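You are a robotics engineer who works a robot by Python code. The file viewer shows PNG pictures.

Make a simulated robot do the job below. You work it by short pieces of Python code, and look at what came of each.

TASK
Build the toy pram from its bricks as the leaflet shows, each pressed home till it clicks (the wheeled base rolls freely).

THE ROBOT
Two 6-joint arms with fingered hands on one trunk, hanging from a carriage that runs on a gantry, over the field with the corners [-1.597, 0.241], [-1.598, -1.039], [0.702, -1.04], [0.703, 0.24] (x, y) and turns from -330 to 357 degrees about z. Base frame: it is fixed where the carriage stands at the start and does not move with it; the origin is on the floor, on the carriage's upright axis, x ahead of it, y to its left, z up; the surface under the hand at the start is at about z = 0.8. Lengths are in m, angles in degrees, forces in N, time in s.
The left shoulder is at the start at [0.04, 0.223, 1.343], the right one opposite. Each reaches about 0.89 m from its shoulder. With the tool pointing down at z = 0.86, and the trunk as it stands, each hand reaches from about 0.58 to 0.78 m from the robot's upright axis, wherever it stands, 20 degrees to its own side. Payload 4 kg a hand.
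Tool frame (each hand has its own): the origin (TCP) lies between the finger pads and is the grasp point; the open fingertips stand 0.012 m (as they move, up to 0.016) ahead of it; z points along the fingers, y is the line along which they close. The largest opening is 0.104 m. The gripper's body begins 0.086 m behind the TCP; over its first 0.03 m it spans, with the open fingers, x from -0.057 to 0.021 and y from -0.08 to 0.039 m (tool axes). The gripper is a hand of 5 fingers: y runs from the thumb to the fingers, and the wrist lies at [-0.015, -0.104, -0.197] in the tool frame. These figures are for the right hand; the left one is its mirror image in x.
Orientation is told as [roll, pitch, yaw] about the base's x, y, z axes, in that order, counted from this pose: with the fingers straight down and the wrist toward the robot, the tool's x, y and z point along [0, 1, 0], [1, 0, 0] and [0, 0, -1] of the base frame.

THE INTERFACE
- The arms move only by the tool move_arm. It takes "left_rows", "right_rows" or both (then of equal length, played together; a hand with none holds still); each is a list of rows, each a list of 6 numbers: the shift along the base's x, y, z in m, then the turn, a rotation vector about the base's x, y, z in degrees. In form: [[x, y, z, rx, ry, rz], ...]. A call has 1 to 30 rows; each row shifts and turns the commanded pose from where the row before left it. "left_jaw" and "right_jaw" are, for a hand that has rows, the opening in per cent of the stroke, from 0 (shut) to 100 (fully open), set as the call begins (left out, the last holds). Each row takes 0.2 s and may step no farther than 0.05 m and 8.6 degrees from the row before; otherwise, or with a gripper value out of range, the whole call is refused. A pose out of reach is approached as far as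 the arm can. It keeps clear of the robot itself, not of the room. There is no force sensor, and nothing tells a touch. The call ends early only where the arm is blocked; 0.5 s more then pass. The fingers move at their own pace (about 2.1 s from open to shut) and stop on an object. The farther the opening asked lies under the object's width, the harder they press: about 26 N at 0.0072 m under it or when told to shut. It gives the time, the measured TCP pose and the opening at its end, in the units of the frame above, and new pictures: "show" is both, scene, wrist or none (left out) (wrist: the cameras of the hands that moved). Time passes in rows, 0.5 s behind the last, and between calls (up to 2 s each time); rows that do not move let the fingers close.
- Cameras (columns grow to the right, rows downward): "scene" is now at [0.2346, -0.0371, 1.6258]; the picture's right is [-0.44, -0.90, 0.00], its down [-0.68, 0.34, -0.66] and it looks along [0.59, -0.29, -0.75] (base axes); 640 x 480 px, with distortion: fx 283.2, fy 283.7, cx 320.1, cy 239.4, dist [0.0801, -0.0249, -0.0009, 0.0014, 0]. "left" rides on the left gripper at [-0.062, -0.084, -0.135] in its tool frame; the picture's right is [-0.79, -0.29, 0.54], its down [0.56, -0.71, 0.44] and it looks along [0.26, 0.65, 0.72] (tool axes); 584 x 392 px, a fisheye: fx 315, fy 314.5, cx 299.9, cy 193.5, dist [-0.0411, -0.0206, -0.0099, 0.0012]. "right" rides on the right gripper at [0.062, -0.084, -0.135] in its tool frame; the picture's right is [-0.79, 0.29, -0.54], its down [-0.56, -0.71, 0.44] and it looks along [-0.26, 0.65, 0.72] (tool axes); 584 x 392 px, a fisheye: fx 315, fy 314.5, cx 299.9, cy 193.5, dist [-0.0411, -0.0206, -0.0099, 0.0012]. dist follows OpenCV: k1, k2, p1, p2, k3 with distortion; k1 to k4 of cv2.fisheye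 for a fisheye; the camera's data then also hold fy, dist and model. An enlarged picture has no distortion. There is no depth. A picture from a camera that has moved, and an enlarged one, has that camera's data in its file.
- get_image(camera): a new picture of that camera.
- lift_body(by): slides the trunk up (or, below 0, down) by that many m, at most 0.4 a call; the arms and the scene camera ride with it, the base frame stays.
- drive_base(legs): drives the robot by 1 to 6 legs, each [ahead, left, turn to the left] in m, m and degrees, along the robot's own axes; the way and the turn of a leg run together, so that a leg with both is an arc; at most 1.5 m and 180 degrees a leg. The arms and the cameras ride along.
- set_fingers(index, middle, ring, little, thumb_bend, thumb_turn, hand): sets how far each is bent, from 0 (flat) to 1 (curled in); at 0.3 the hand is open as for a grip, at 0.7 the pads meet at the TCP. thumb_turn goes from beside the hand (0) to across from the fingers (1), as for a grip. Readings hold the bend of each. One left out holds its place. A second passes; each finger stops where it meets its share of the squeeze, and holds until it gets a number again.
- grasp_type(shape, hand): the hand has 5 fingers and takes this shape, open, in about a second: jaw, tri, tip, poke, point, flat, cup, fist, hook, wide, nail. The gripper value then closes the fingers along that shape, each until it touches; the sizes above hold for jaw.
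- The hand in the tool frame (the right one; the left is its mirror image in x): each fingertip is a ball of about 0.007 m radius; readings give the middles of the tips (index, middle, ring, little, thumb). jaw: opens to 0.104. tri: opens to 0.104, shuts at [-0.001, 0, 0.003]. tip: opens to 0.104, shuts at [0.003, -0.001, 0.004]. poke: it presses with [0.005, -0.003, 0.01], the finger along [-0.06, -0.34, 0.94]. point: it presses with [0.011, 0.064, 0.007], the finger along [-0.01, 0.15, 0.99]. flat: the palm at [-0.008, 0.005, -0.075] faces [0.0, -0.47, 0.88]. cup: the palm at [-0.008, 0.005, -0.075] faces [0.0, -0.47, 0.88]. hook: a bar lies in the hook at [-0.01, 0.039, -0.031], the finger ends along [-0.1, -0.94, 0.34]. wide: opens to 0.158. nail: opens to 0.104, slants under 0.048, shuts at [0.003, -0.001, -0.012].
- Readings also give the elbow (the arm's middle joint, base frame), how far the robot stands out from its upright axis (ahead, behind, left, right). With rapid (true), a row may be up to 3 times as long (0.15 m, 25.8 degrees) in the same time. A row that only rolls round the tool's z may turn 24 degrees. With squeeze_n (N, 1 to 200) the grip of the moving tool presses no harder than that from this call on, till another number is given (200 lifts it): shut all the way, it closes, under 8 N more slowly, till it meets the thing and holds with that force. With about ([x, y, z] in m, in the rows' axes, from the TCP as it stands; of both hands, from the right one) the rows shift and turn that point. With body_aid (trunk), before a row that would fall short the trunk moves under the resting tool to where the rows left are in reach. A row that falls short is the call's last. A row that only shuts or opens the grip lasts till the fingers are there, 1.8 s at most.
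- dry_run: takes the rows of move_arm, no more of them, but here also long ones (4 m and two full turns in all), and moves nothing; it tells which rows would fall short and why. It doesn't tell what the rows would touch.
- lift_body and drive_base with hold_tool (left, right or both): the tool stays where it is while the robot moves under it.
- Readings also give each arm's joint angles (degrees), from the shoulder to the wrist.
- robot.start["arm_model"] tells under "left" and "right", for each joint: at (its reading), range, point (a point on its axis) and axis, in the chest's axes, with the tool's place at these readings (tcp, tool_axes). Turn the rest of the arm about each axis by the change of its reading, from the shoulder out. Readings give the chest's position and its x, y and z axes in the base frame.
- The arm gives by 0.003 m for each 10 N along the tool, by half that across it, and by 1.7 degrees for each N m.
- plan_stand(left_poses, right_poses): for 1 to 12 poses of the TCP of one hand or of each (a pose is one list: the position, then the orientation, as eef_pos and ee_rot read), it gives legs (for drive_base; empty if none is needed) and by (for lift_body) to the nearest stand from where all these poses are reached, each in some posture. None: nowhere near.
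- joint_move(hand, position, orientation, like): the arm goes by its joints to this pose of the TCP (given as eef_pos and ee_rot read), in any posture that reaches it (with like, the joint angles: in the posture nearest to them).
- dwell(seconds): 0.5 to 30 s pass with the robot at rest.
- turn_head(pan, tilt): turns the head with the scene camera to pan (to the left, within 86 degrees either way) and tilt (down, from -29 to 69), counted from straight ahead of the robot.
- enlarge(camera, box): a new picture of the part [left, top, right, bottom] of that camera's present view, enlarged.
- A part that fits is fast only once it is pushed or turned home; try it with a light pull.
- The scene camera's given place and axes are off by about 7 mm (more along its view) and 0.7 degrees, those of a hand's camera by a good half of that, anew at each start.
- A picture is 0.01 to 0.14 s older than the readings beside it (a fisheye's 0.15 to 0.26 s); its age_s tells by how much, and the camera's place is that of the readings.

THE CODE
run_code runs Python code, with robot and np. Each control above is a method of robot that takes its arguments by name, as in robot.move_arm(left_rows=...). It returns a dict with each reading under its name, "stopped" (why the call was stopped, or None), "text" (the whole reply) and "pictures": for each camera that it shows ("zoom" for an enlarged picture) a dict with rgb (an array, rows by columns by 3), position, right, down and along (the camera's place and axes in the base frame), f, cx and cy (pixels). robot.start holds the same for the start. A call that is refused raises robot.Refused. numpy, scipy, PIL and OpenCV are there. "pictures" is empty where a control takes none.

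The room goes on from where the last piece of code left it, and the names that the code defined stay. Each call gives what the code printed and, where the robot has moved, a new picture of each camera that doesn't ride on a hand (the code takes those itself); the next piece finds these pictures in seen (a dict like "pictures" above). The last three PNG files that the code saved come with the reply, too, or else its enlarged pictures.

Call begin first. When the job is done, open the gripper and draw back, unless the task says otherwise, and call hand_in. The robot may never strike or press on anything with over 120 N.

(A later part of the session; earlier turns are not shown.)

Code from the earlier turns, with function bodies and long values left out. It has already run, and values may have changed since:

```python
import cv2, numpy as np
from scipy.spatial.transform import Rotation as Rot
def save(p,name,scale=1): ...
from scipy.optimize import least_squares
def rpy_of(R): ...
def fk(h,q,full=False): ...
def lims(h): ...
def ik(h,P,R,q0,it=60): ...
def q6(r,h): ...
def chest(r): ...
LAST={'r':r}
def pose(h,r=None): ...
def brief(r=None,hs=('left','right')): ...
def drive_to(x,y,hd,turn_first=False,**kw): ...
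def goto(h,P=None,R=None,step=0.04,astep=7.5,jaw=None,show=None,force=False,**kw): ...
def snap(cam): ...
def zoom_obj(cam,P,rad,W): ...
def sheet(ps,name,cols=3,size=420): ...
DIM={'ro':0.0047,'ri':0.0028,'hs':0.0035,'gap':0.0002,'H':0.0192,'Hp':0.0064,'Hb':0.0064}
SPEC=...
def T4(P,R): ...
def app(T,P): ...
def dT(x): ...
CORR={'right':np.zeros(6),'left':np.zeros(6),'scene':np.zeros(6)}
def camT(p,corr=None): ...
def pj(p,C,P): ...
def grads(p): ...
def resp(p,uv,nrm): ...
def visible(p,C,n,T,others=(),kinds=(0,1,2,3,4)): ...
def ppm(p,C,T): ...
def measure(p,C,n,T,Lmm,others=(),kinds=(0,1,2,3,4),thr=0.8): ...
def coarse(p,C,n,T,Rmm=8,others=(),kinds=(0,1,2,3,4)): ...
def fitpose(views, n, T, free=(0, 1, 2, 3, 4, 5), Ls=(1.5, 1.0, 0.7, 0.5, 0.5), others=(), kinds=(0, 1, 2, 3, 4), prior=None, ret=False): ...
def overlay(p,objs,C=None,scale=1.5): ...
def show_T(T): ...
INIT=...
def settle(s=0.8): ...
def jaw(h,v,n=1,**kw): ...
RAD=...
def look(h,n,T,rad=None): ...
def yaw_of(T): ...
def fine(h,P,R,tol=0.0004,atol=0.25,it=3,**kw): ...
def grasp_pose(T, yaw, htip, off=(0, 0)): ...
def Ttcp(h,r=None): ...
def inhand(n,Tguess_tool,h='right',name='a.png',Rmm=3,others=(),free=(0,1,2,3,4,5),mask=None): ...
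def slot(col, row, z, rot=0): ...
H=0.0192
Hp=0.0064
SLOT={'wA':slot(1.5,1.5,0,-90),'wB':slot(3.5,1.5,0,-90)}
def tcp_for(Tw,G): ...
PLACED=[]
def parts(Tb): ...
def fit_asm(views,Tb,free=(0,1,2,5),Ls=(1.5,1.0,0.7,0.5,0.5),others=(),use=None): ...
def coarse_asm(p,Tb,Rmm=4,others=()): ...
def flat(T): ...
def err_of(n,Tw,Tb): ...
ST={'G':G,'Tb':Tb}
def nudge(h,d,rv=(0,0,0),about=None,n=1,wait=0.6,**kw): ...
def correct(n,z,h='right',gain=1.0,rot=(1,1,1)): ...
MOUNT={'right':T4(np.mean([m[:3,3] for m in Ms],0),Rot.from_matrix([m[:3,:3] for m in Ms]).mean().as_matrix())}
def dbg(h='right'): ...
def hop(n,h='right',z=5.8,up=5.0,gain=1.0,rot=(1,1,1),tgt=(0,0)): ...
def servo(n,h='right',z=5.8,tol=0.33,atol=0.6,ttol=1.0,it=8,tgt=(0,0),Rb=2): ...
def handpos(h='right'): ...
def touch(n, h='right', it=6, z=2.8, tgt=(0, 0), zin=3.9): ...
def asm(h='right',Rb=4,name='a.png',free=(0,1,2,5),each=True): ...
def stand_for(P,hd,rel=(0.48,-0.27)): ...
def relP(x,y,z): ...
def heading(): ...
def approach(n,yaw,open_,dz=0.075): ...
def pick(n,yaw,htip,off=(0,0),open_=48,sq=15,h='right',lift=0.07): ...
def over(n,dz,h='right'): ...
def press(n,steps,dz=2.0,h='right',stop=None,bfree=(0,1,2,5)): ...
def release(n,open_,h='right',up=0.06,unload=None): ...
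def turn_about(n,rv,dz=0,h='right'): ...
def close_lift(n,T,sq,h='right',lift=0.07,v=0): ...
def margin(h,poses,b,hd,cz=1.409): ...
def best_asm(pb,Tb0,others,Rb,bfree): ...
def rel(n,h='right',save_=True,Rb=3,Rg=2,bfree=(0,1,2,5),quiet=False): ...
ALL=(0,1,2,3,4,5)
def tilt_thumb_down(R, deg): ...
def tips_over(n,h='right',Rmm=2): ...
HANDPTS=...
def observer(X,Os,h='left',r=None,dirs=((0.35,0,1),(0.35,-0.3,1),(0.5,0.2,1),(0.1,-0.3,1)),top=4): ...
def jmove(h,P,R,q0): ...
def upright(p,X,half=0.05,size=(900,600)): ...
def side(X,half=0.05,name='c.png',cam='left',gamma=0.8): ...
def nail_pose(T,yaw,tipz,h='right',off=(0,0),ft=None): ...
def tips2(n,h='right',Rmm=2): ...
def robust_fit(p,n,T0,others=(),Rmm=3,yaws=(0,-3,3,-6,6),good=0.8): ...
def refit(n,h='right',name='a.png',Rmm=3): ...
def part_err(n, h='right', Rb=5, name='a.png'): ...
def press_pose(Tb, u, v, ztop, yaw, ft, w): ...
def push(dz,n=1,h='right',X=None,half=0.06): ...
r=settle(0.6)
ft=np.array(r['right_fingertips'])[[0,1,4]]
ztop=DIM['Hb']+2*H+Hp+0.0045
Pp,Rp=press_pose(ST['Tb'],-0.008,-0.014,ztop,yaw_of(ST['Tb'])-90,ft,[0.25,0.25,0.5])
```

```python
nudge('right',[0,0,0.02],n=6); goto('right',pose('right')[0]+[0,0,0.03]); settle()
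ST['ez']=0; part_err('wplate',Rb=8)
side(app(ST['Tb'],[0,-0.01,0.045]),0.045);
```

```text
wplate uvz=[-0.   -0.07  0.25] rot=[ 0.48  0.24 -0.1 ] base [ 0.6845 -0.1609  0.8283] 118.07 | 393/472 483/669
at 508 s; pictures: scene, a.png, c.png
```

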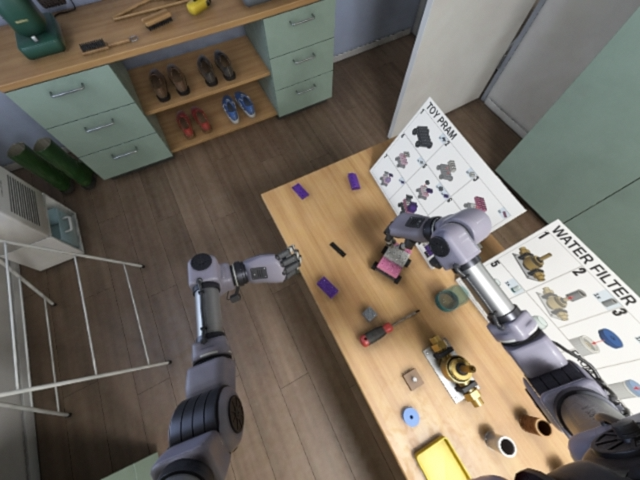

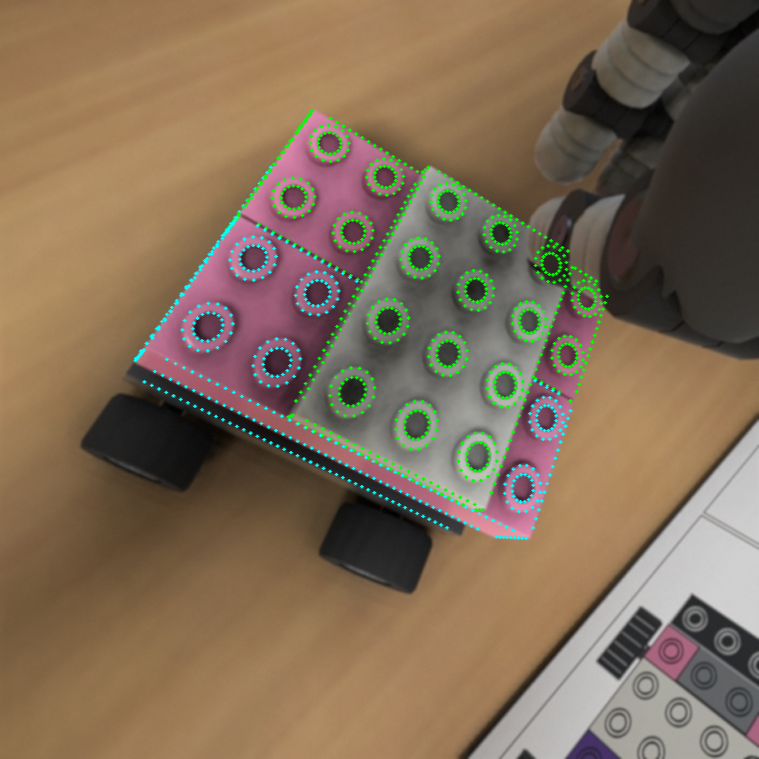

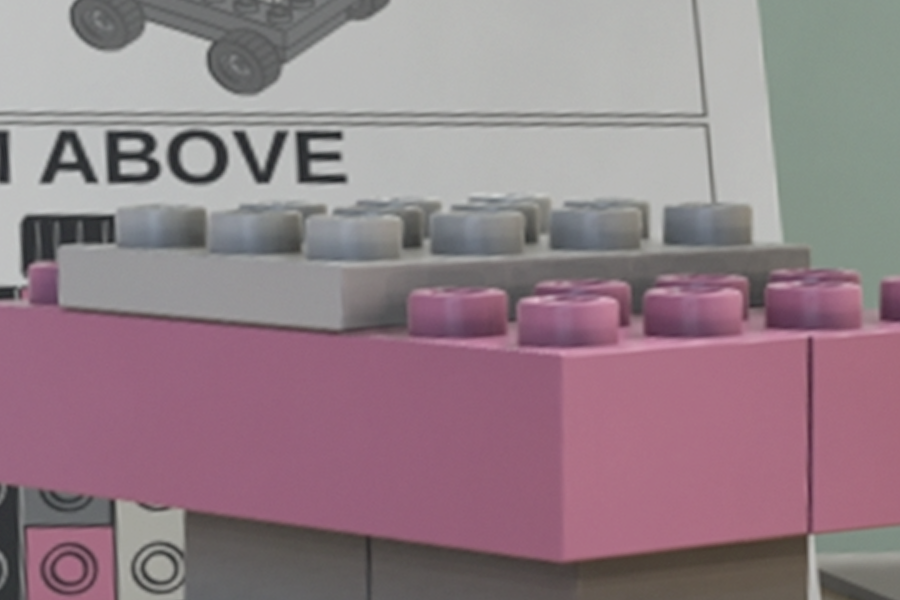

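```python
def observer_r(X,Os,dirs=((-0.35,0,1),(-0.35,-0.3,1),(-0.5,0.2,1),(-0.1,-0.3,1),(-0.3,-0.45,1)),top=5,zmin=0.85):
    h='right'; r=LAST['r']; c,Rc=chest(r); lo,hi=lims(h); res=[]; HP=HANDPTS*[-1,1,1]
    for O in Os:
        O=np.array(O,float); w=np.array(X)-O; w/=np.linalg.norm(w)
        for dc in dirs:
            dc=np.array(dc,float); dc/=np.linalg.norm(dc); Rb=Rot.align_vectors([w],[dc])[0]
            for roll in range(0,360,15):
                Rc_=(Rot.from_rotvec(w*np.radians(roll))*Rb).as_matrix(); Tt=T4(O,Rc_)@np.linalg.inv(MOUNT[h]); hp=app(Tt,HP)
                if hp[:,2].min()<zmin: continue
                dense=np.vstack([hp]+[(a+b)/2 for a in hp for b in hp])
                if ((np.linalg.norm(dense[:,:2]-[0.505,-0.25],axis=1)<0.07)&(dense[:,2]<0.95)).any(): continue
                if ((np.linalg.norm(dense[:,:2]-ST['Tb'][:2,3],axis=1)<0.085)&(dense[:,2]<0.95)).any(): continue
                if (dense[:,1]<-0.24-(dense[:,2]-0.8)*0.55).any(): continue
                q,e=ik(h,Rc.T@(Tt[:3,3]-c),Rc.T@Tt[:3,:3],q6(r,h),40)
                if e>1e-3: continue
                pts=fk(h,q,True)[2]@Rc.T+c
                if pts[2:,2].min()<0.96: continue
                m=min((q-lo).min(),(hi-q).min(),q[2]-30,abs(q[4])-12)
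                res.append((min(m,15)-0.05*abs(q-q6(r,h)).max(),O,Tt,q,roll,dc))
    res.sort(key=lambda a:-a[0])
    for a in res[:top]: print(round(a[0],1),a[1],'tcp',a[2][:3,3],rpy_of(a[2][:3,:3]).round(0),a[3].round(0),a[5].round(2))
    return res
Xs=app(ST['Tb'],[-0.008,0.032,0.045]); print(Xs)
resr=observer_r(Xs,[(0.42,-0.12,0.95),(0.44,-0.08,0.94),(0.42,-0.16,0.97),(0.46,-0.1,0.96),(0.45,-0.15,0.98)])
```

```text
[ 0.66   -0.183   0.8733]
8.8 [ 0.45 -0.15  0.98] tcp [ 0.5929 -0.237   0.9951] [-78.  10.  29.] [-42.  26. 110. -80. -29.  19.] [-0.26 -0.4   0.88]
8.5 [ 0.46 -0.1   0.96] tcp [ 0.5689 -0.2265  0.9787] [-75.   2.  12.] [-38.  12. 108. -86. -38.  25.] [-0.26 -0.4   0.88]
8.1 [ 0.42 -0.16  0.97] tcp [ 0.5622 -0.247   0.9905] [-76.   2.  30.] [-49.  35. 109. -93. -34.  48.] [-0.26 -0.4   0.88]
8.0 [ 0.46 -0.1   0.96] tcp [ 0.5829 -0.2091  0.9944] [-86.  10.  17.] [-37.  10. 107. -96. -36.  18.] [-0.26 -0.4   0.88]
7.9 [ 0.42 -0.16  0.97] tcp [ 0.5706 -0.2331  0.9828] [-72.  -1.  36.] [-50.  40. 108. -97. -30.  60.] [-0.32 -0.27  0.91]
at 508 s; pictures: none, as the robot has not moved
```

```python
PLACED.append('wplate')
goto('right',pose('right')[0]+[0,0,0.03])
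Xs=app(ST['Tb'],[0,0,0.04])
res=observer(Xs,[(0.66,0.12,0.95),(0.68,0.14,0.96),(0.70,0.12,0.95),(0.72,0.15,0.95)],top=6); brief(hs=['left'])
```

```text
left [0.8073, 0.1116, 0.9134] [56.3, -24.3, -141.1] w 0.0082 q [26.8, -8.4, 0.0, 54.3, 73.8, -87.5, -148.5] el [0.5372, 0.3718, 1.1201]
base [0.3009, 0.2204, -5.3] chest [0.2995, 0.2183, 1.4082] t 508.4
at 508 s; pictures: scene
```

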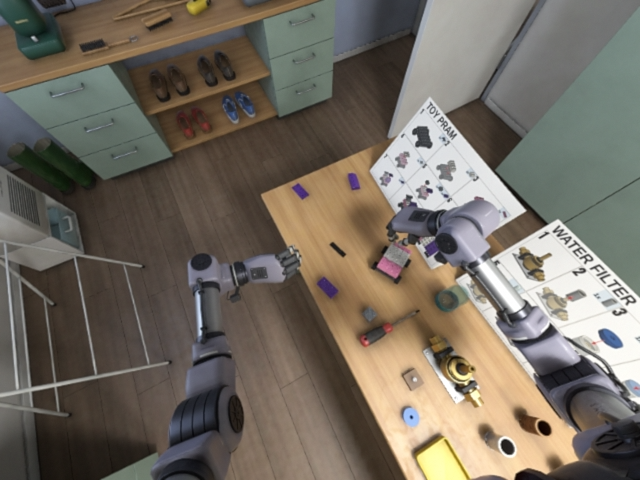

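```python
Pp,Rp=press_pose(ST['Tb'],-0.008,0.012,ztop,yaw_of(ST['Tb'])-90,ft,[0.25,0.25,0.5])
goto('right',Pp+[0,0,0.012],Rp); goto('right',Pp+[0,0,0.002],Rp,step=0.005); settle()
Z0={'z':pose('right')[0][2],'cmd':0}
push(5,1,half=0.05); push(4,3,half=0.05)
nudge('right',[0,0,0.02],n=6); goto('right',app(ST['Tb'],[-0.02,0,0.105])); settle()
ST['ez']=0; part_err('wplate',Rb=8)
side(app(ST['Tb'],[0,-0.005,0.045]),0.05,name='b.png');
```

```text
cmd 5.0 moved 1.2 ~F 13 [0.678, -0.1748, 0.893] [-0.1, -0.2, 27.9] [  6.5   9.    4.2 -10.3   8.5   2.8   0.3  -8.6   3.2]
cmd 9.0 moved 2.7 ~F 21 [0.679, -0.1751, 0.8915] [-0.1, 0.6, 28.0] [  6.5   9.    4.2 -10.3   8.5   2.8  -0.1  -9.5   2.2]
cmd 13.0 moved 1.1 ~F 40 [0.681, -0.1759, 0.8931] [-0.3, 0.6, 28.1] [  6.5   9.    4.2 -10.3   8.5   2.8  -0.9  -9.7   4.1]
cmd 17.0 moved 2.1 ~F 50 [0.6809, -0.1767, 0.8921] [-0.4, 0.8, 28.1] [  6.5   9.    4.2 -10.3   8.5   2.8  -0.4  -9.7   3.3]
wplate uvz=[-0.11 -0.23 -0.06] rot=[ 0.24  0.45 -0.08] base [ 0.686  -0.1626  0.8275] 118.12 | 422/521 469/591
at 521 s; pictures: scene, c.png, a.png, b.png
```

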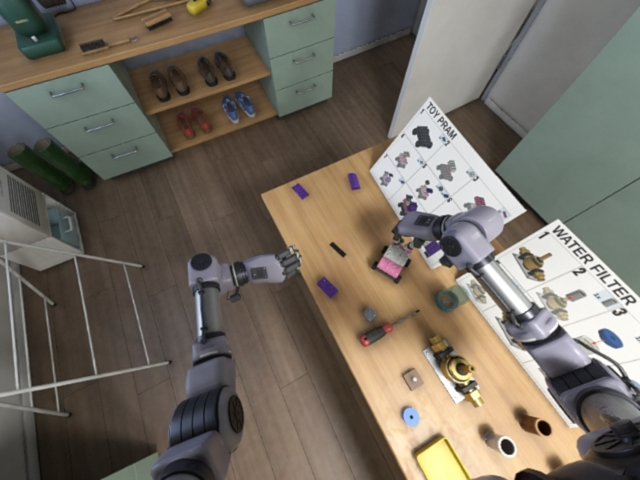

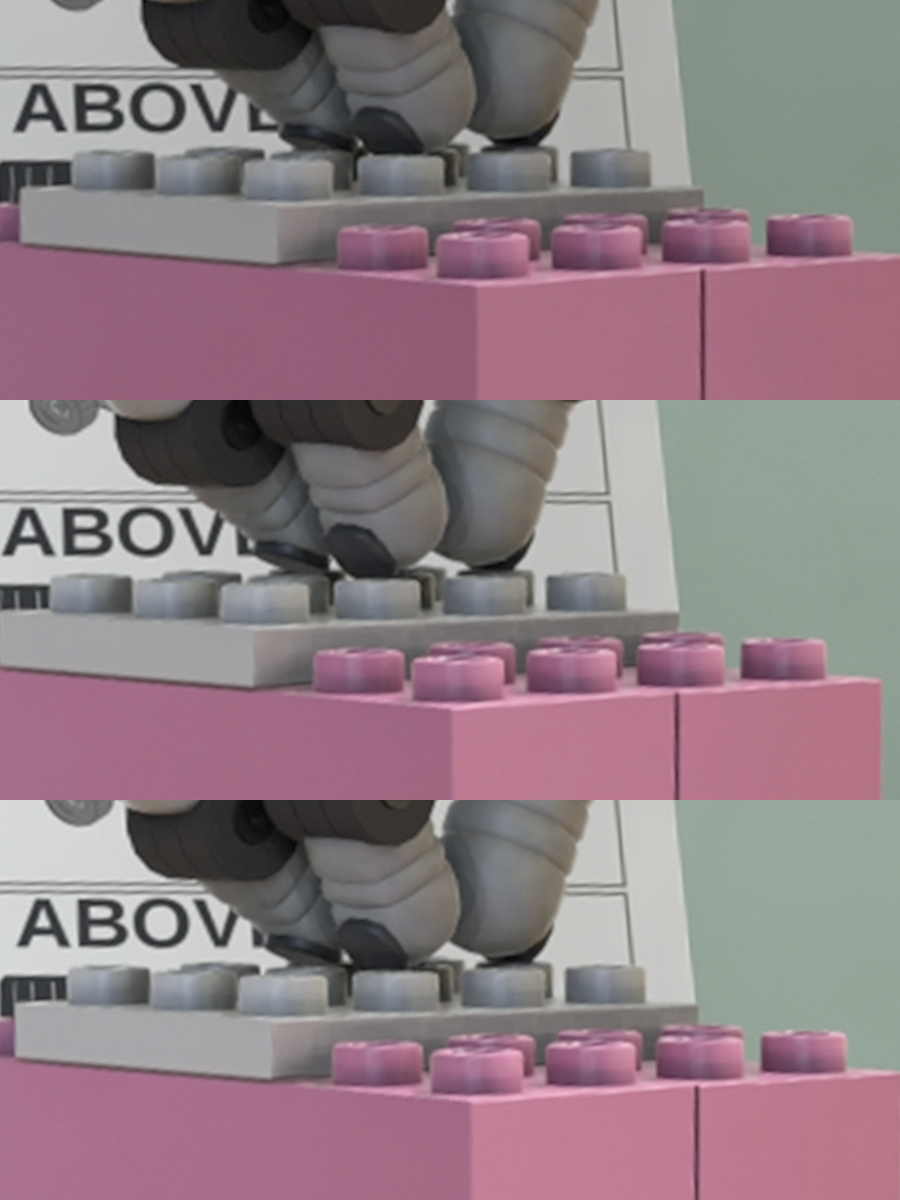

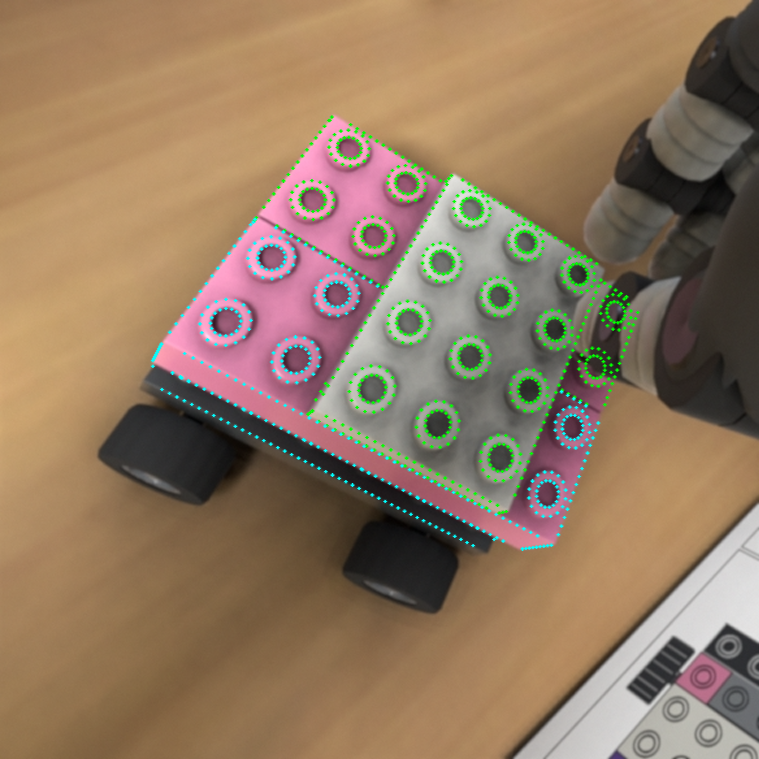

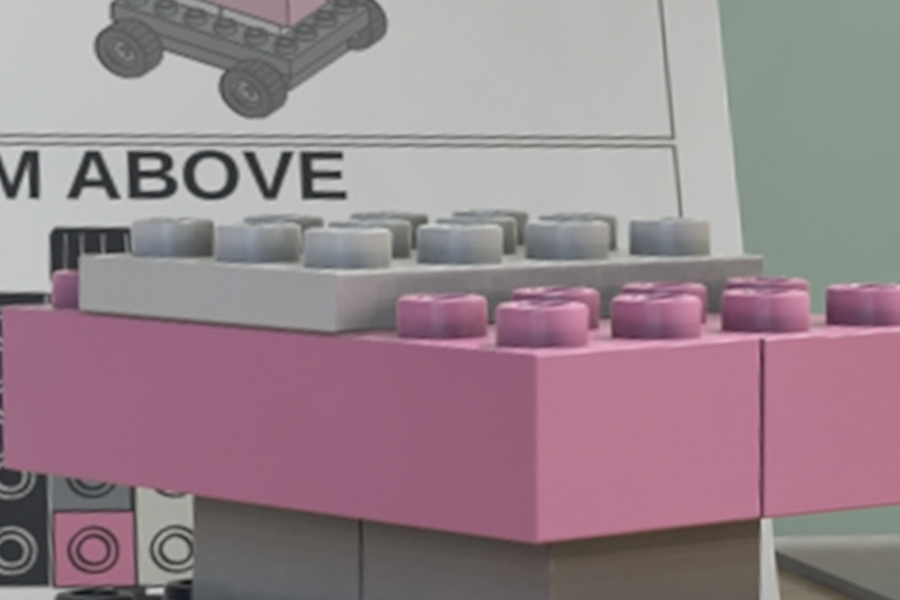

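```python
Tb=ST['Tb']; p=ST['pb'] if False else None
W=snap('right'); pb=zoom_obj('right',app(Tb,[0,0.03,-0.005]),0.07,W)
Tb,i2=best_asm(pb,Tb,[],3,(0,1,2,5)); print(i2)
pl,im=side(app(Tb,[0,0,0.01]),0.075,name=None); 
Tl_,il=best_asm(pl,Tb,[],8,(0,1,2,3,4,5)); print(show_T(Tl_),il)
def draw(p,Tb,scale=1.5):
    im=overlay(p,parts(Tb),scale=scale); im=(255*(im/255.)**0.7).astype(np.uint8); C=camT(p)
    for u in(-0.032,0.032):
        for v in(-0.048,-0.035,0.035,0.048):
            th=np.linspace(0,6.283,40); uv=pj(p,C,app(Tb,np.c_[u+0.015*np.cos(th),0*th+v,-0.0106+0.015*np.sin(th)]))
            for a in (uv+.5)*scale-.5: cv2.circle(im,(int(a[0]),int(a[1])),1,(255,0,255),-1)
    return im
save(draw(pb,Tb),'a.png'); save(draw(pl,Tl_),'b.png')
```

```text
{'n': 959, 'inl': 750, 'med': 0.104}
p=[ 0.6865 -0.1655  0.826 ] rpy=[ -0.29  -0.12 118.72] {'n': 1185, 'inl': 721, 'med': 0.157}
at 521 s; pictures: a.png, b.png
```

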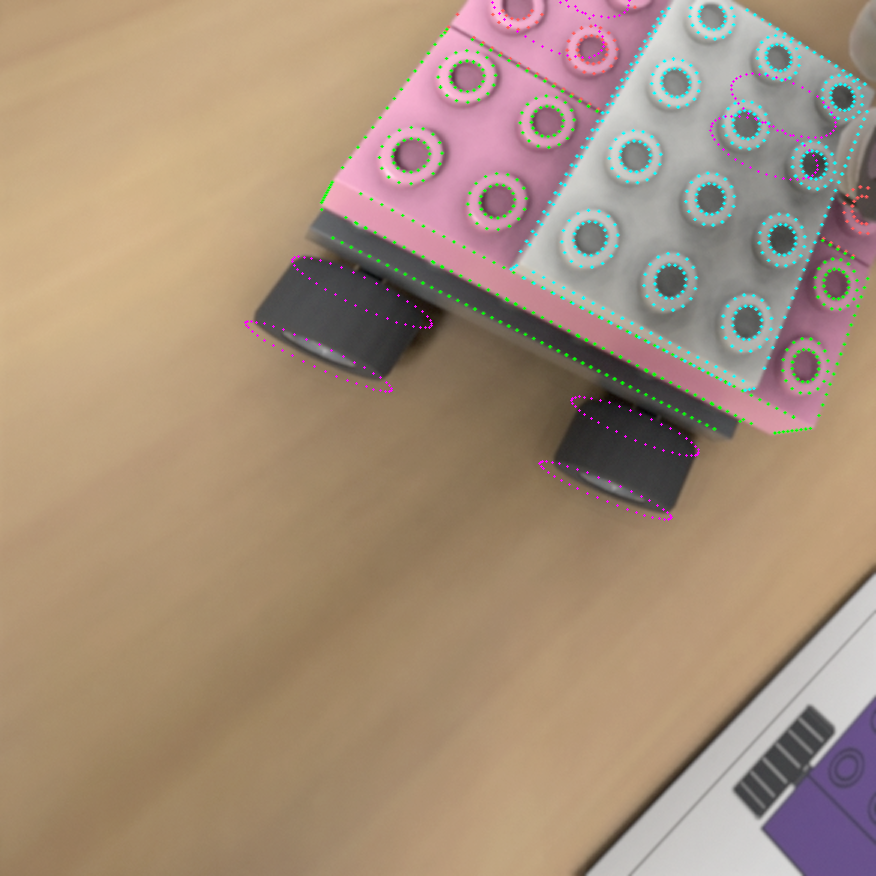

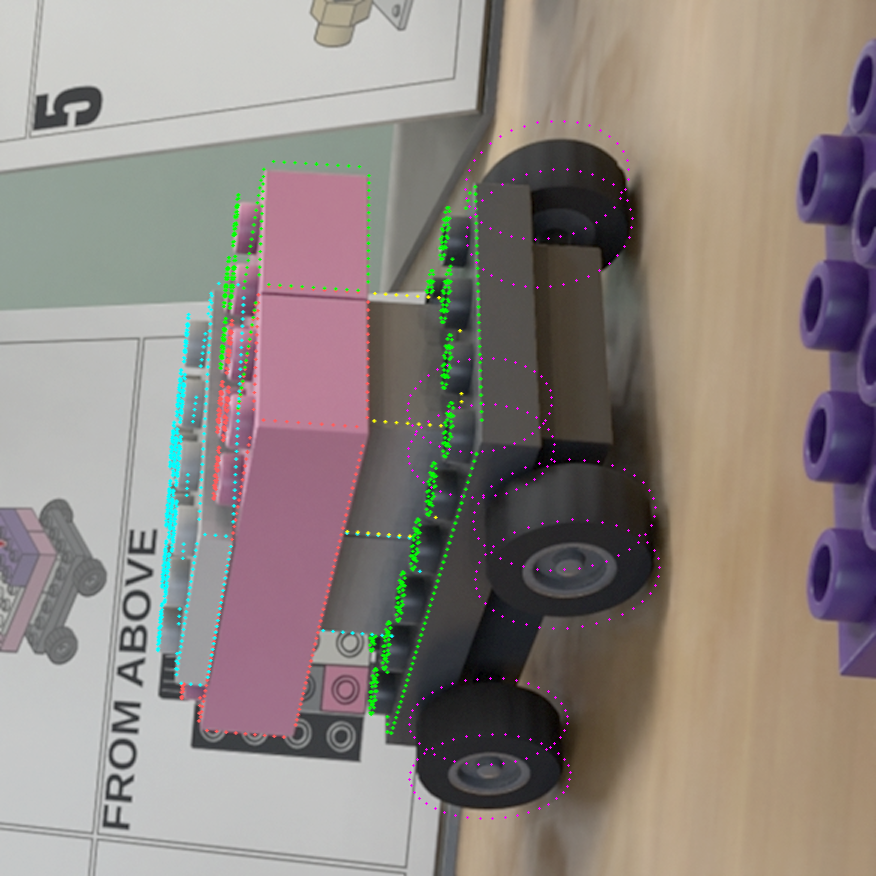

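```python
SLOT['pbrick']=slot(4.5,1.5,2*H,-90)
goto('right',relP(0.46,-0.29,0.96),[0,0,heading()+10],jaw=76)
b=stand_for(INIT['pbrick'][:3,3],15,(0.48,-0.29)); print(b)
drive_to(b[0],b[1],15); brief()
T=approach('pbrick',16.3,76)
```

```text
[0.1745 0.2075]
left [0.6869, 0.2797, 0.913] [56.3, -24.4, -121.2] w 0.0082 q [26.8, -8.4, 0.0, 54.2, 73.8, -87.5, -148.5] el [0.3419, 0.4267, 1.1189]
right [0.6917, 0.042, 0.9573] [-0.1, 0.1, 24.9] w 0.0802 q [-2.3, 9.0, 0.0, 115.2, 13.3, -75.9, -5.6] el [0.3016, -0.0473, 1.0674]
base [0.1745, 0.2069, 14.7] chest [0.1738, 0.2046, 1.4088] t 524.8
pbrick p=[0.7142 0.052  0.8025] rpy=[ 0.    0.   16.49] {'n': 415, 'nvis': 421, 'inl': 363, 'med': 0.06484877516494764}
at 527 s; pictures: scene, a.png
```

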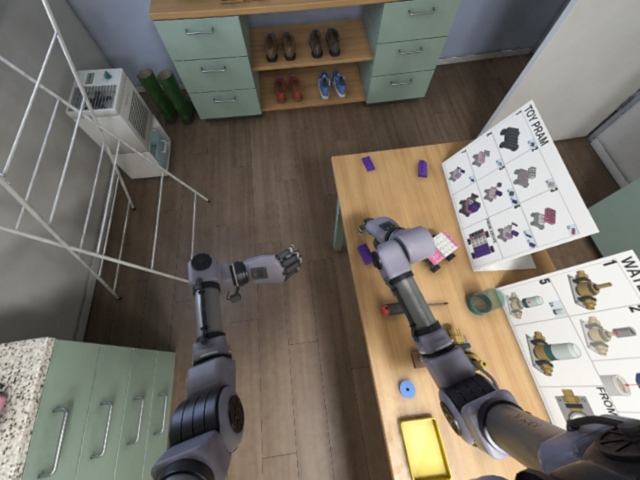

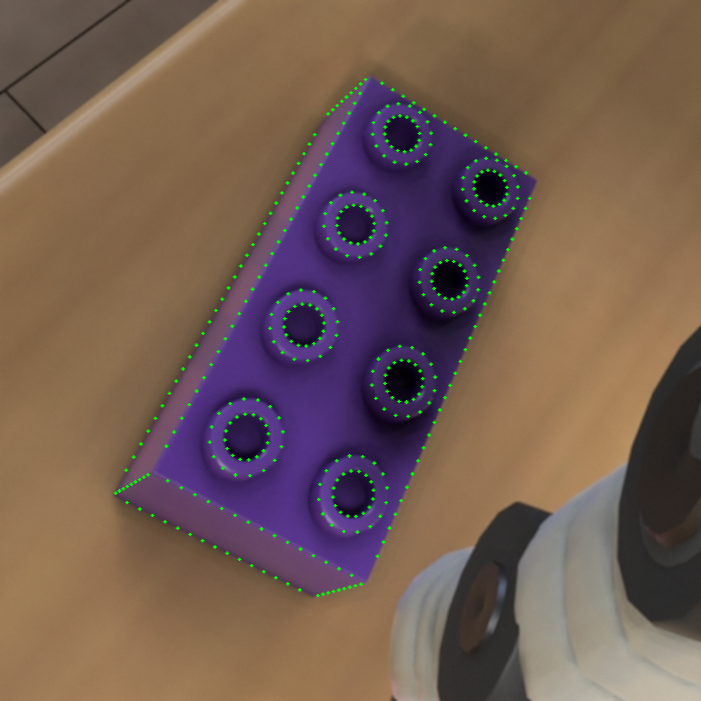

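```python
pick('pbrick',16.5,0.0105,off=(0,-0.002),open_=76,sq=16,lift=0.09)
goto('right',relP(0.47,-0.28,0.95),[0,0,heading()+30])
drive_to(0.275,0.21,-12); brief()
over('pbrick',0.025); rel('pbrick',Rb=6)
```

```text
pbrick p=[0.7138 0.0506 0.802 ] rpy=[ 0.    0.   16.31] {'n': 379, 'nvis': 421, 'inl': 342, 'med': 0.06285033291961498}
at grasp [-1.5 -0.  -1. ]
width 0.0583 [[  7.7  34.4   4.2]
 [ -9.8  35.3   3.5]
 [  0.  -38.1   2.8]]
width 0.0583
inhand pbrick world p=[0.7155 0.0513 0.8916] rpy=[-0.45 -0.2  15.39] tool [ 2.7  1.5 12.6] {'n': 327, 'nvis': 417, 'inl': 268, 'med': 0.07451756191177203}
left [0.7676, 0.0509, 0.9125] [56.3, -24.3, -147.0] w 0.0082 q [26.8, -8.4, 0.0, 54.3, 73.7, -87.5, -148.5] el [0.5216, 0.3354, 1.1204]
right [0.6819, -0.1543, 0.9501] [0.0, -0.3, 18.7] w 0.0577 q [1.2, 13.7, 0.0, 111.2, 29.7, -77.4, -23.3] el [0.2905, -0.1026, 1.0752]
base [0.2738, 0.2067, -11.0] chest [0.2729, 0.2078, 1.4089] t 539.2
err uvz=[-1.33  0.7  24.14] rot=[ 0.47 -0.89  1.08] | in hand [ 1.1  0.7 12.6] | base [ 0.6853 -0.1627  0.8281] [  0.     0.   118.23] | tcp [ 0.671  -0.1387  0.9104] | 299/340 232/365
at 541 s; pictures: scene, b.png, a.png
```

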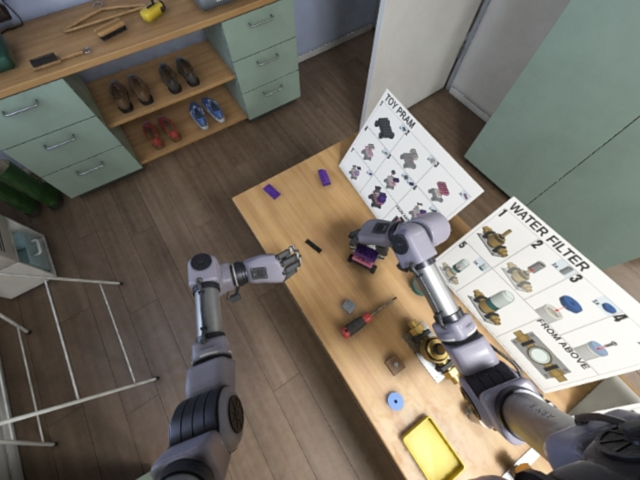

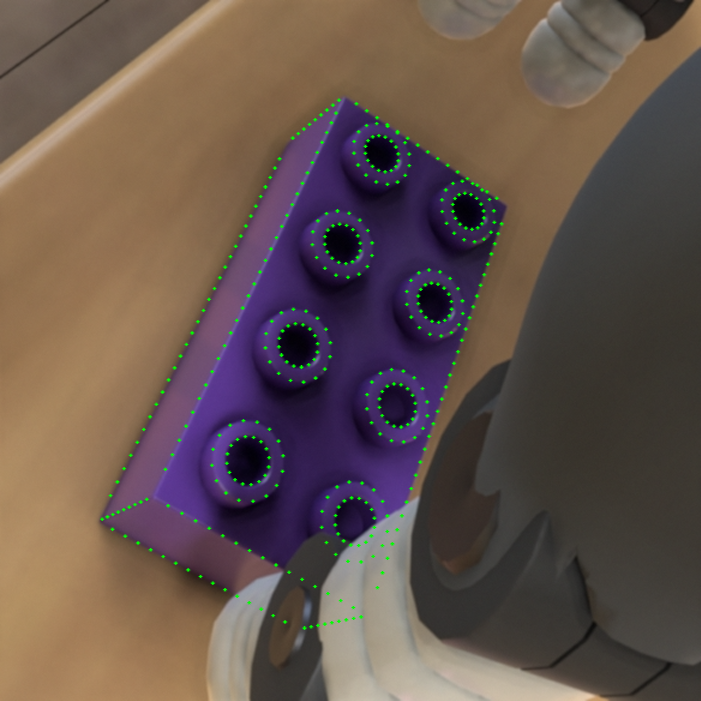

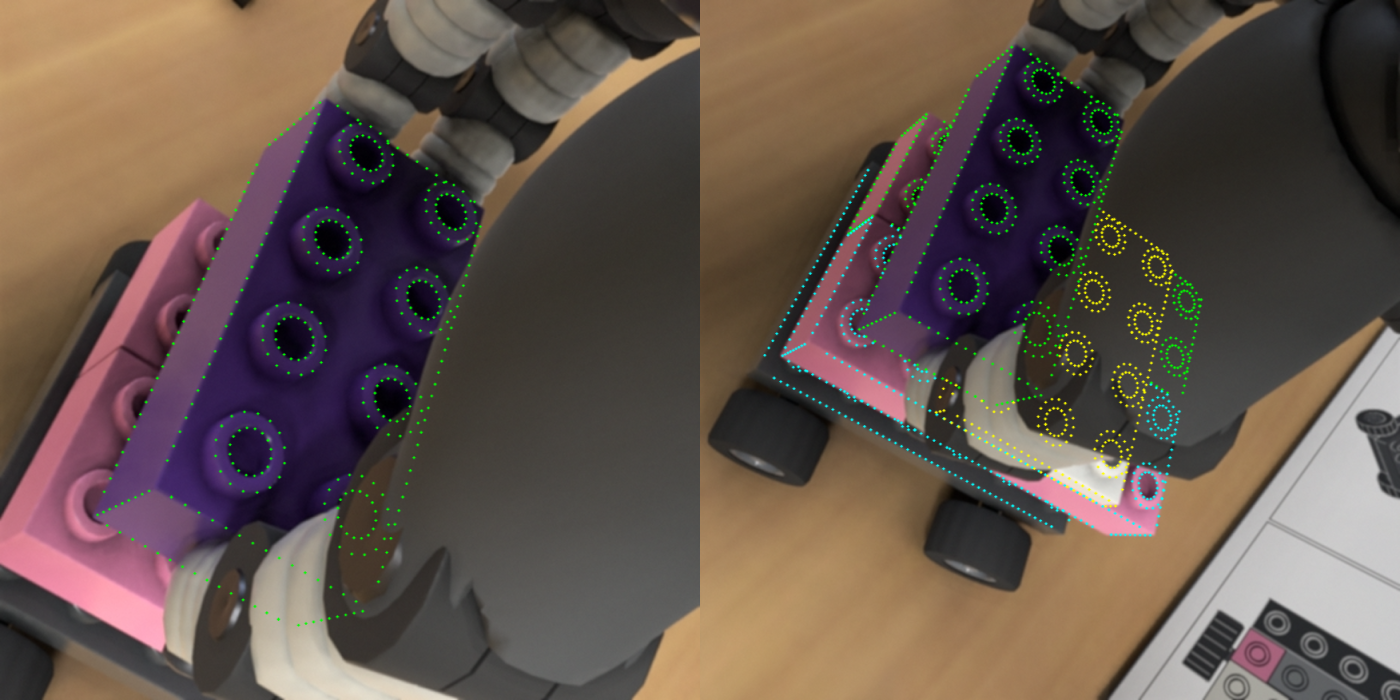

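```python
LC={'d':np.zeros(6)}
def meas_all(p,C,objs,L,kinds):
    out=[]
    for i,(n,T,tag) in enumerate(objs):
        oth=[(o[0],o[1]) for j,o in enumerate(objs) if j!=i]
        if len(visible(p,C,n,T,oth,kinds)[0])<4: continue
        m=measure(p,C,n,T,L,oth,kinds); m['Pw']=app(T,m['P']); m['tag']=tag; m['k']=ppm(p,C,T); out.append(m)
    return out
def coarse_cam(p,C,objs,Rmm,kinds):
    U=[];N=[]
    for i,(n,T,tag) in enumerate(objs):
        v=visible(p,C,n,T,[(o[0],o[1]) for j,o in enumerate(objs) if j!=i],kinds); U.append(v[2]); N.append(v[3])
    uv=np.vstack(U); nr=np.vstack(N); k=ppm(p,C,objs[0][1])
    sel=np.random.RandomState(0).permutation(len(uv))[:400]; uv=uv[sel]; nr=nr[sel]
    g=np.arange(-Rmm,Rmm+.01,0.3)*k; D=np.array([(a,b) for a in g for b in g])
    s=np.minimum(resp(p,uv[None]+D[:,None,:],nr[None]),4).mean(1); d=D[s.argmax()]
    C=C.copy(); C[:3,3]-=C[:3,:2]@d/k/1000; return C
def joint_fit(n,rviews,pl,Tb,T,Cl,bfree=(0,1,2,5),Ls=(1.5,1.2,1.0,0.7,0.5,0.5),lk=(0,1,2)):
    sc=np.array([1e-3]*3+[0.02]*3); bfree=list(bfree); nb=len(bfree); Cl0=Cl.copy()
    for L in Ls:
        objs=[(m,Tm,0) for m,Tm in parts(Tb)]+[(n,T,1)]
        MR=[(p,camT(p),[m for m in meas_all(p,camT(p),objs,L,(0,1,2,3,4)) if m['tag'] in tags]) for p,tags in rviews]
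        ML=meas_all(pl,Cl,objs,L,lk)
        piv=T4(app(Tb,[0,0,0.04]),0); pivi=np.linalg.inv(piv); pt=T4(T[:3,3],0); pti=np.linalg.inv(pt)
        def mk(x):
            xx=np.zeros(6); xx[bfree]=x[:nb]*sc[bfree]
            return piv@dT(xx)@pivi, pt@dT(x[nb:nb+6]*sc)@pti, piv@dT(x[nb+6:]*sc)@pivi@Cl
        def f(x,split=False):
            Db,Dt,C2=mk(x); D=(Db,Dt); out=[]
            for p,C,ms in MR+[(pl,C2,ML)]:
                out.append(np.concatenate([np.zeros(0)]+[m['w']*((pj(p,C,app(D[m['tag']],m['Pw']))-m['uv'])*m['n']).sum(1)/m['k'] for m in ms]))
            if split: return out
            return np.concatenate(out+[x[nb+6:]*0.03])
        sol=least_squares(f,np.zeros(nb+12),loss='cauchy',f_scale=0.2*L+0.03)
        sp=f(sol.x,True); Db,Dt,Cl=mk(sol.x); Tb=Db@Tb; T=Dt@T
    return Tb,T,Cl,[f"{int((abs(s)<0.2).sum())}/{len(s)}" for s in sp]
def overlayC(p,objs,C,kinds,scale=1.5):
    im=cv2.resize(np.asarray(p['rgb'],np.uint8),None,fx=scale,fy=scale,interpolation=cv2.INTER_CUBIC); im=(255*(im/255.)**0.75).astype(np.uint8)
    for i,(n,T) in enumerate(objs):
        uv=visible(p,C,n,T,[o for j,o in enumerate(objs) if j!=i],kinds)[2]
        for u in (uv+0.5)*scale-0.5: cv2.circle(im,(int(u[0]*16),int(u[1]*16)),18,(0,255,0) if i==0 else (0,255,255),-1,cv2.LINE_AA,4)
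    return im
def rel2(n,h='right',save_=True,Rb=3,Rg=2,bfree=(0,1,2,5),Rl=6):
    W=snap(h); W['cam']=h; C=camT(W); Tt=Ttcp(h); T=C@ST['Gc']; Tb=flat(ST['Tb'])
    p=zoom_obj(h,app(T,[0,0,DIM[SPEC[n][2]]*0.7]),RAD[n],W)
    top=max([0.0]+[SLOT[m][2,3] for m in PLACED])
    pb=zoom_obj(h,app(Tb,[0,0,0.006+top*0.8]),0.068+top*0.2,W)
    for k in ('position','right','down','along'): pb[k]=p[k]
    C=camT(p); T=C@ST['Gc']
    if Rb: Tb=coarse_asm(pb,Tb,Rb,[(n,T)])
    oth=[(m,Tm) for m,Tm in parts(Tb) if m!='base' and Tm[2,3]+DIM[SPEC[m][2]]>T[2,3]+0.002]
    if Rg: T=coarse(p,C,n,T,Rg,oth)
    T,_=fitpose([p],n,T,Ls=(1.2,0.8),others=oth); Tb,_=fit_asm([pb],Tb,others=[(n,T)],free=(0,1,5),Ls=(1.5,1.0))
    X=0.5*(app(Tb,[0,0,0.02])+app(T,[0,0,0.01])); pl=zoom_obj('left',X,0.075,snap('left'))
    objs=[(m,Tm,0) for m,Tm in parts(Tb)]+[(n,T,1)]
    Cl=coarse_cam(pl,camT(pl),objs,Rl,(0,1,2))
    Tb,T,Cl,info=joint_fit(n,[(p,(1,)),(pb,(0,))],pl,Tb,T,Cl,bfree)
    d=np.linalg.inv(camT(pl,np.zeros(6)))@Cl; CORR['left']=0.5*CORR['left']+0.5*np.r_[d[:3,3],Rot.from_matrix(d[:3,:3]).as_rotvec()]
    ST.update(G=np.linalg.inv(Tt)@T,Gc=np.linalg.inv(C)@T,Tb=Tb,T=T,p=p,pb=pb,pl=pl,Cl=Cl); e=err_of(n,T,Tb); ST['e']=e
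    Gt=MOUNT[h]@ST['Gc']
    print(f"err uvz={e[:3].round(2)} rot={e[3:].round(2)} | in hand {(Gt[:3,3]*1000).round(1)} | base {Tb[:3,3].round(4)} {Rot.from_matrix(Tb[:3,:3]).as_euler('xyz',degrees=True).round(2)} | {info}")
    if save_:
        iml=overlayC(pl,[(n,T)]+parts(Tb),Cl,(0,1,2)); up=pj(pl,Cl,np.array([X,X+[0,0,0.01]])); a=up[1]-up[0]
        k=int(round((np.degrees(np.arctan2(a[0],-a[1])))/90))%4
        sheet([overlay(pb,[(n,T)]+parts(Tb)),np.ascontiguousarray(np.rot90(iml,k))],'a.png',2,800)
    return e
rel1=rel
rel2('pbrick',Rl=9); rel2('pbrick')
```

```text
err uvz=[-1.2   0.8  24.63] rot=[ 0.35 -0.85  1.  ] | in hand [ 1.1  0.6 12.4] | base [ 0.6854 -0.1628  0.8279] [  0.     0.   118.27] | ['290/339', '246/361', '381/539']
err uvz=[-1.18  0.78 24.65] rot=[ 0.33 -0.87  0.98] | in hand [ 1.1  0.7 12.4] | base [ 0.6854 -0.1628  0.8278] [  0.     0.   118.31] | ['295/339', '243/354', '385/538']
at 541 s; pictures: a.png
```

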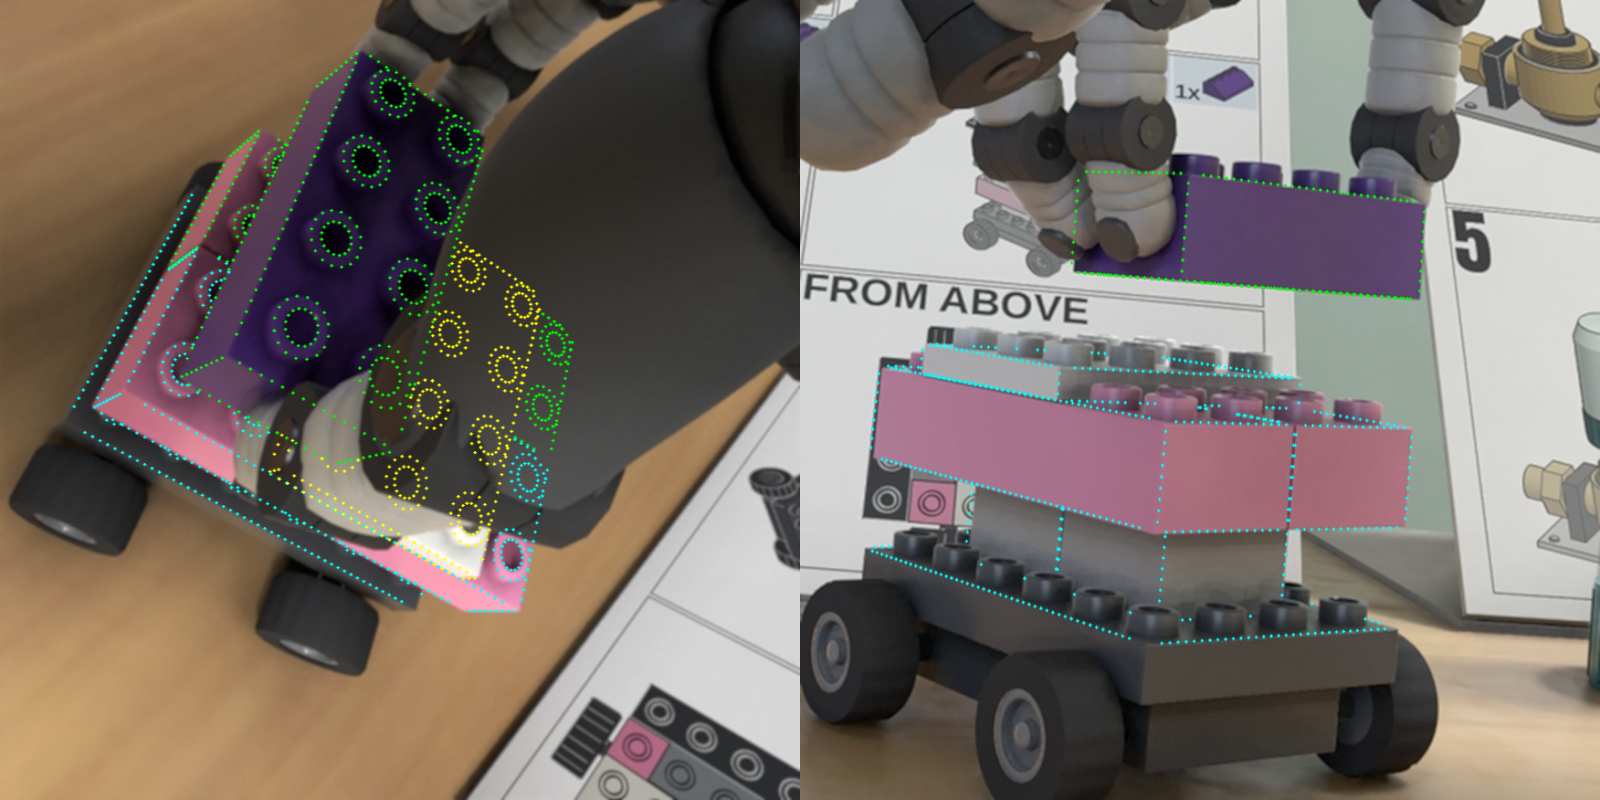

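```python
rel=rel2
hop('pbrick',z=9,up=0,tgt=(0.8,0)); rel('pbrick',Rb=2,Rg=0)
ST.pop('zc',None)
print(touch('pbrick',it=4,zin=4.0,tgt=(0.2,0)))
```

```text
err uvz=[1.58 1.11 9.38] rot=[-0.18 -0.   -0.62] | in hand [ 1.6  0.6 12.3] | base [ 0.6853 -0.1635  0.8285] [  0.     0.   118.04] | ['287/327', '187/299', '362/531']
err uvz=[ 0.28 -0.36  3.29] rot=[-0.18 -0.88  0.1 ] | in hand [ 1.9  0.6 12.2] | base [ 0.6852 -0.1636  0.8292] [  0.     0.   117.95] | ['254/338', '194/317', '336/486']
True
at 545 s; pictures: scene, a.png
```

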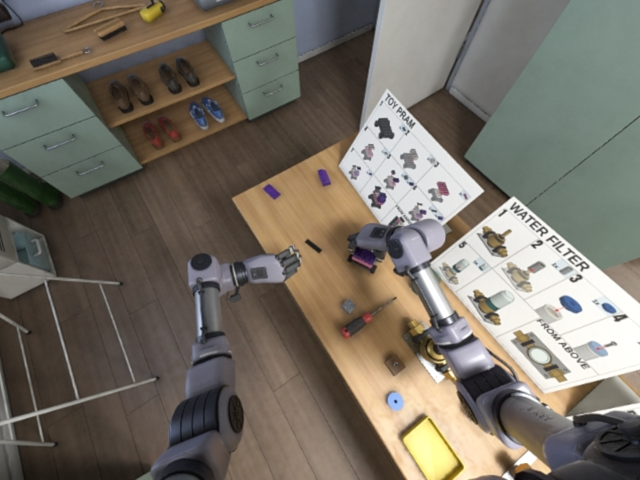

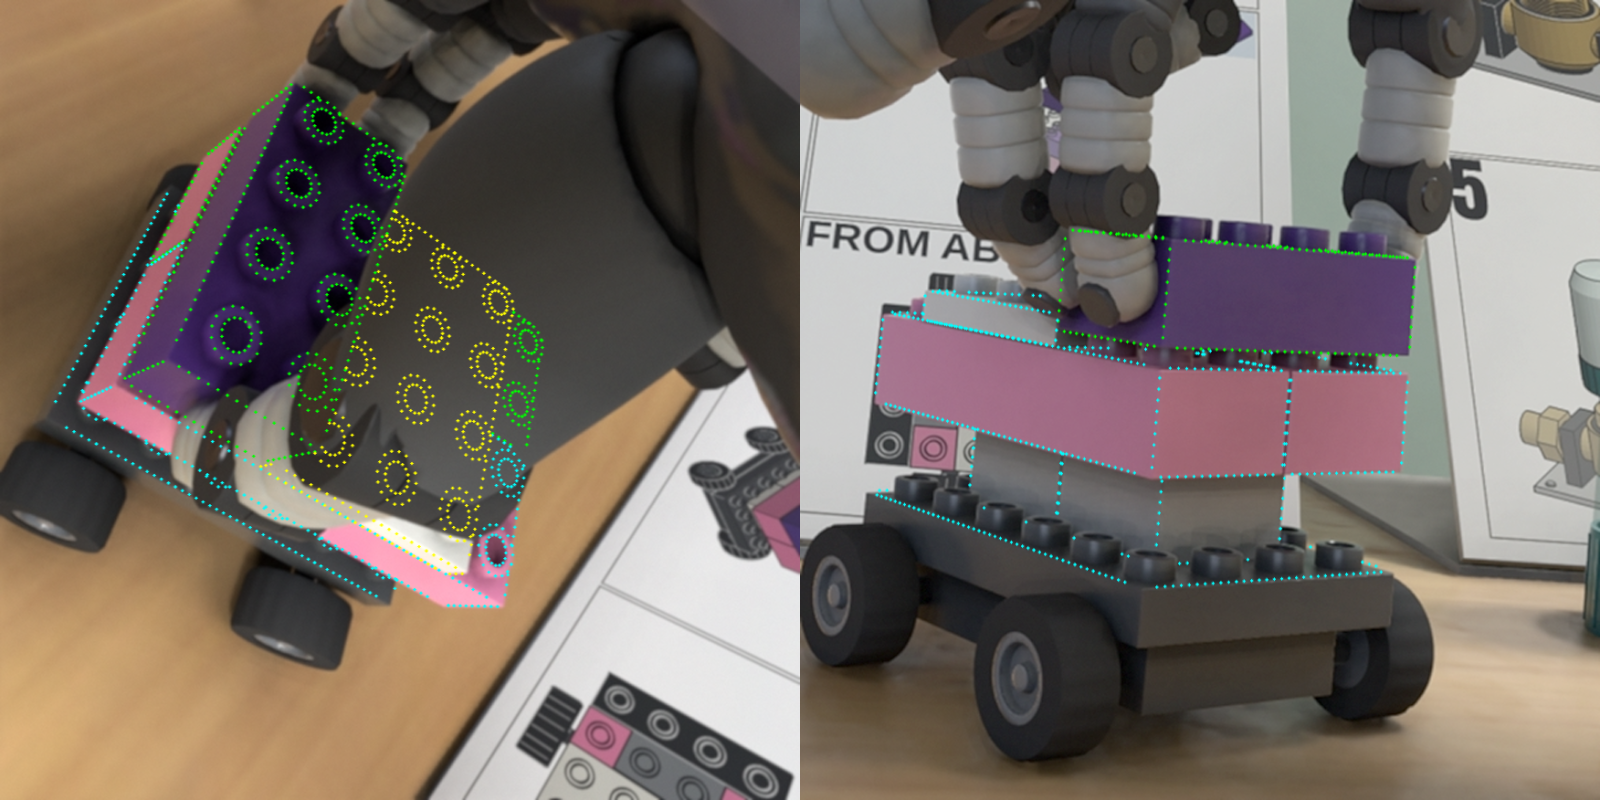

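```python
def pitch(): 
    # pram pitch about its own v axis, in degrees (positive: nose down)
    return -np.degrees(np.arcsin(ST['Tb'][2,0]))
def press_safe(n,steps,dz=2.0,stop=0.5,lim=1.2):
    for i in range(steps):
        press(n,1,dz,bfree=ALL)
        if abs(pitch())>lim: print('PITCH',pitch()); return False
        if ST['e'][2]<stop: return True
jaw('right',0,2,squeeze_n=22)
press_safe('pbrick',4)
```

```text
zc 0.8 err uvz=[-0.07 -0.13  3.17] rot=[-0.24 -0.48  0.23] | in hand [ 1.1  0.3 11.9] | base [ 0.6859 -0.1628  0.8275] [  0.42   0.14 118.4 ] | ['288/329', '188/308', '322/490']
zc -1.2 err uvz=[-0.06 -0.21  2.99] rot=[-0.39 -0.66  0.16] | in hand [ 1.3  0.4 11.9] | base [ 0.6859 -0.1629  0.8275] [  0.42   0.17 118.38] | ['294/330', '194/310', '332/498']
zc -3.2 err uvz=[-3.34  0.52  6.27] rot=[-0.12 -3.86  0.39] | in hand [ 2.1 -0.  11.4] | base [ 0.6868 -0.1625  0.8269] [  0.12   1.93 118.34] | ['239/330', '149/213', '267/392']
PITCH 1.9340564405525997
at 550 s; pictures: scene, a.png
```

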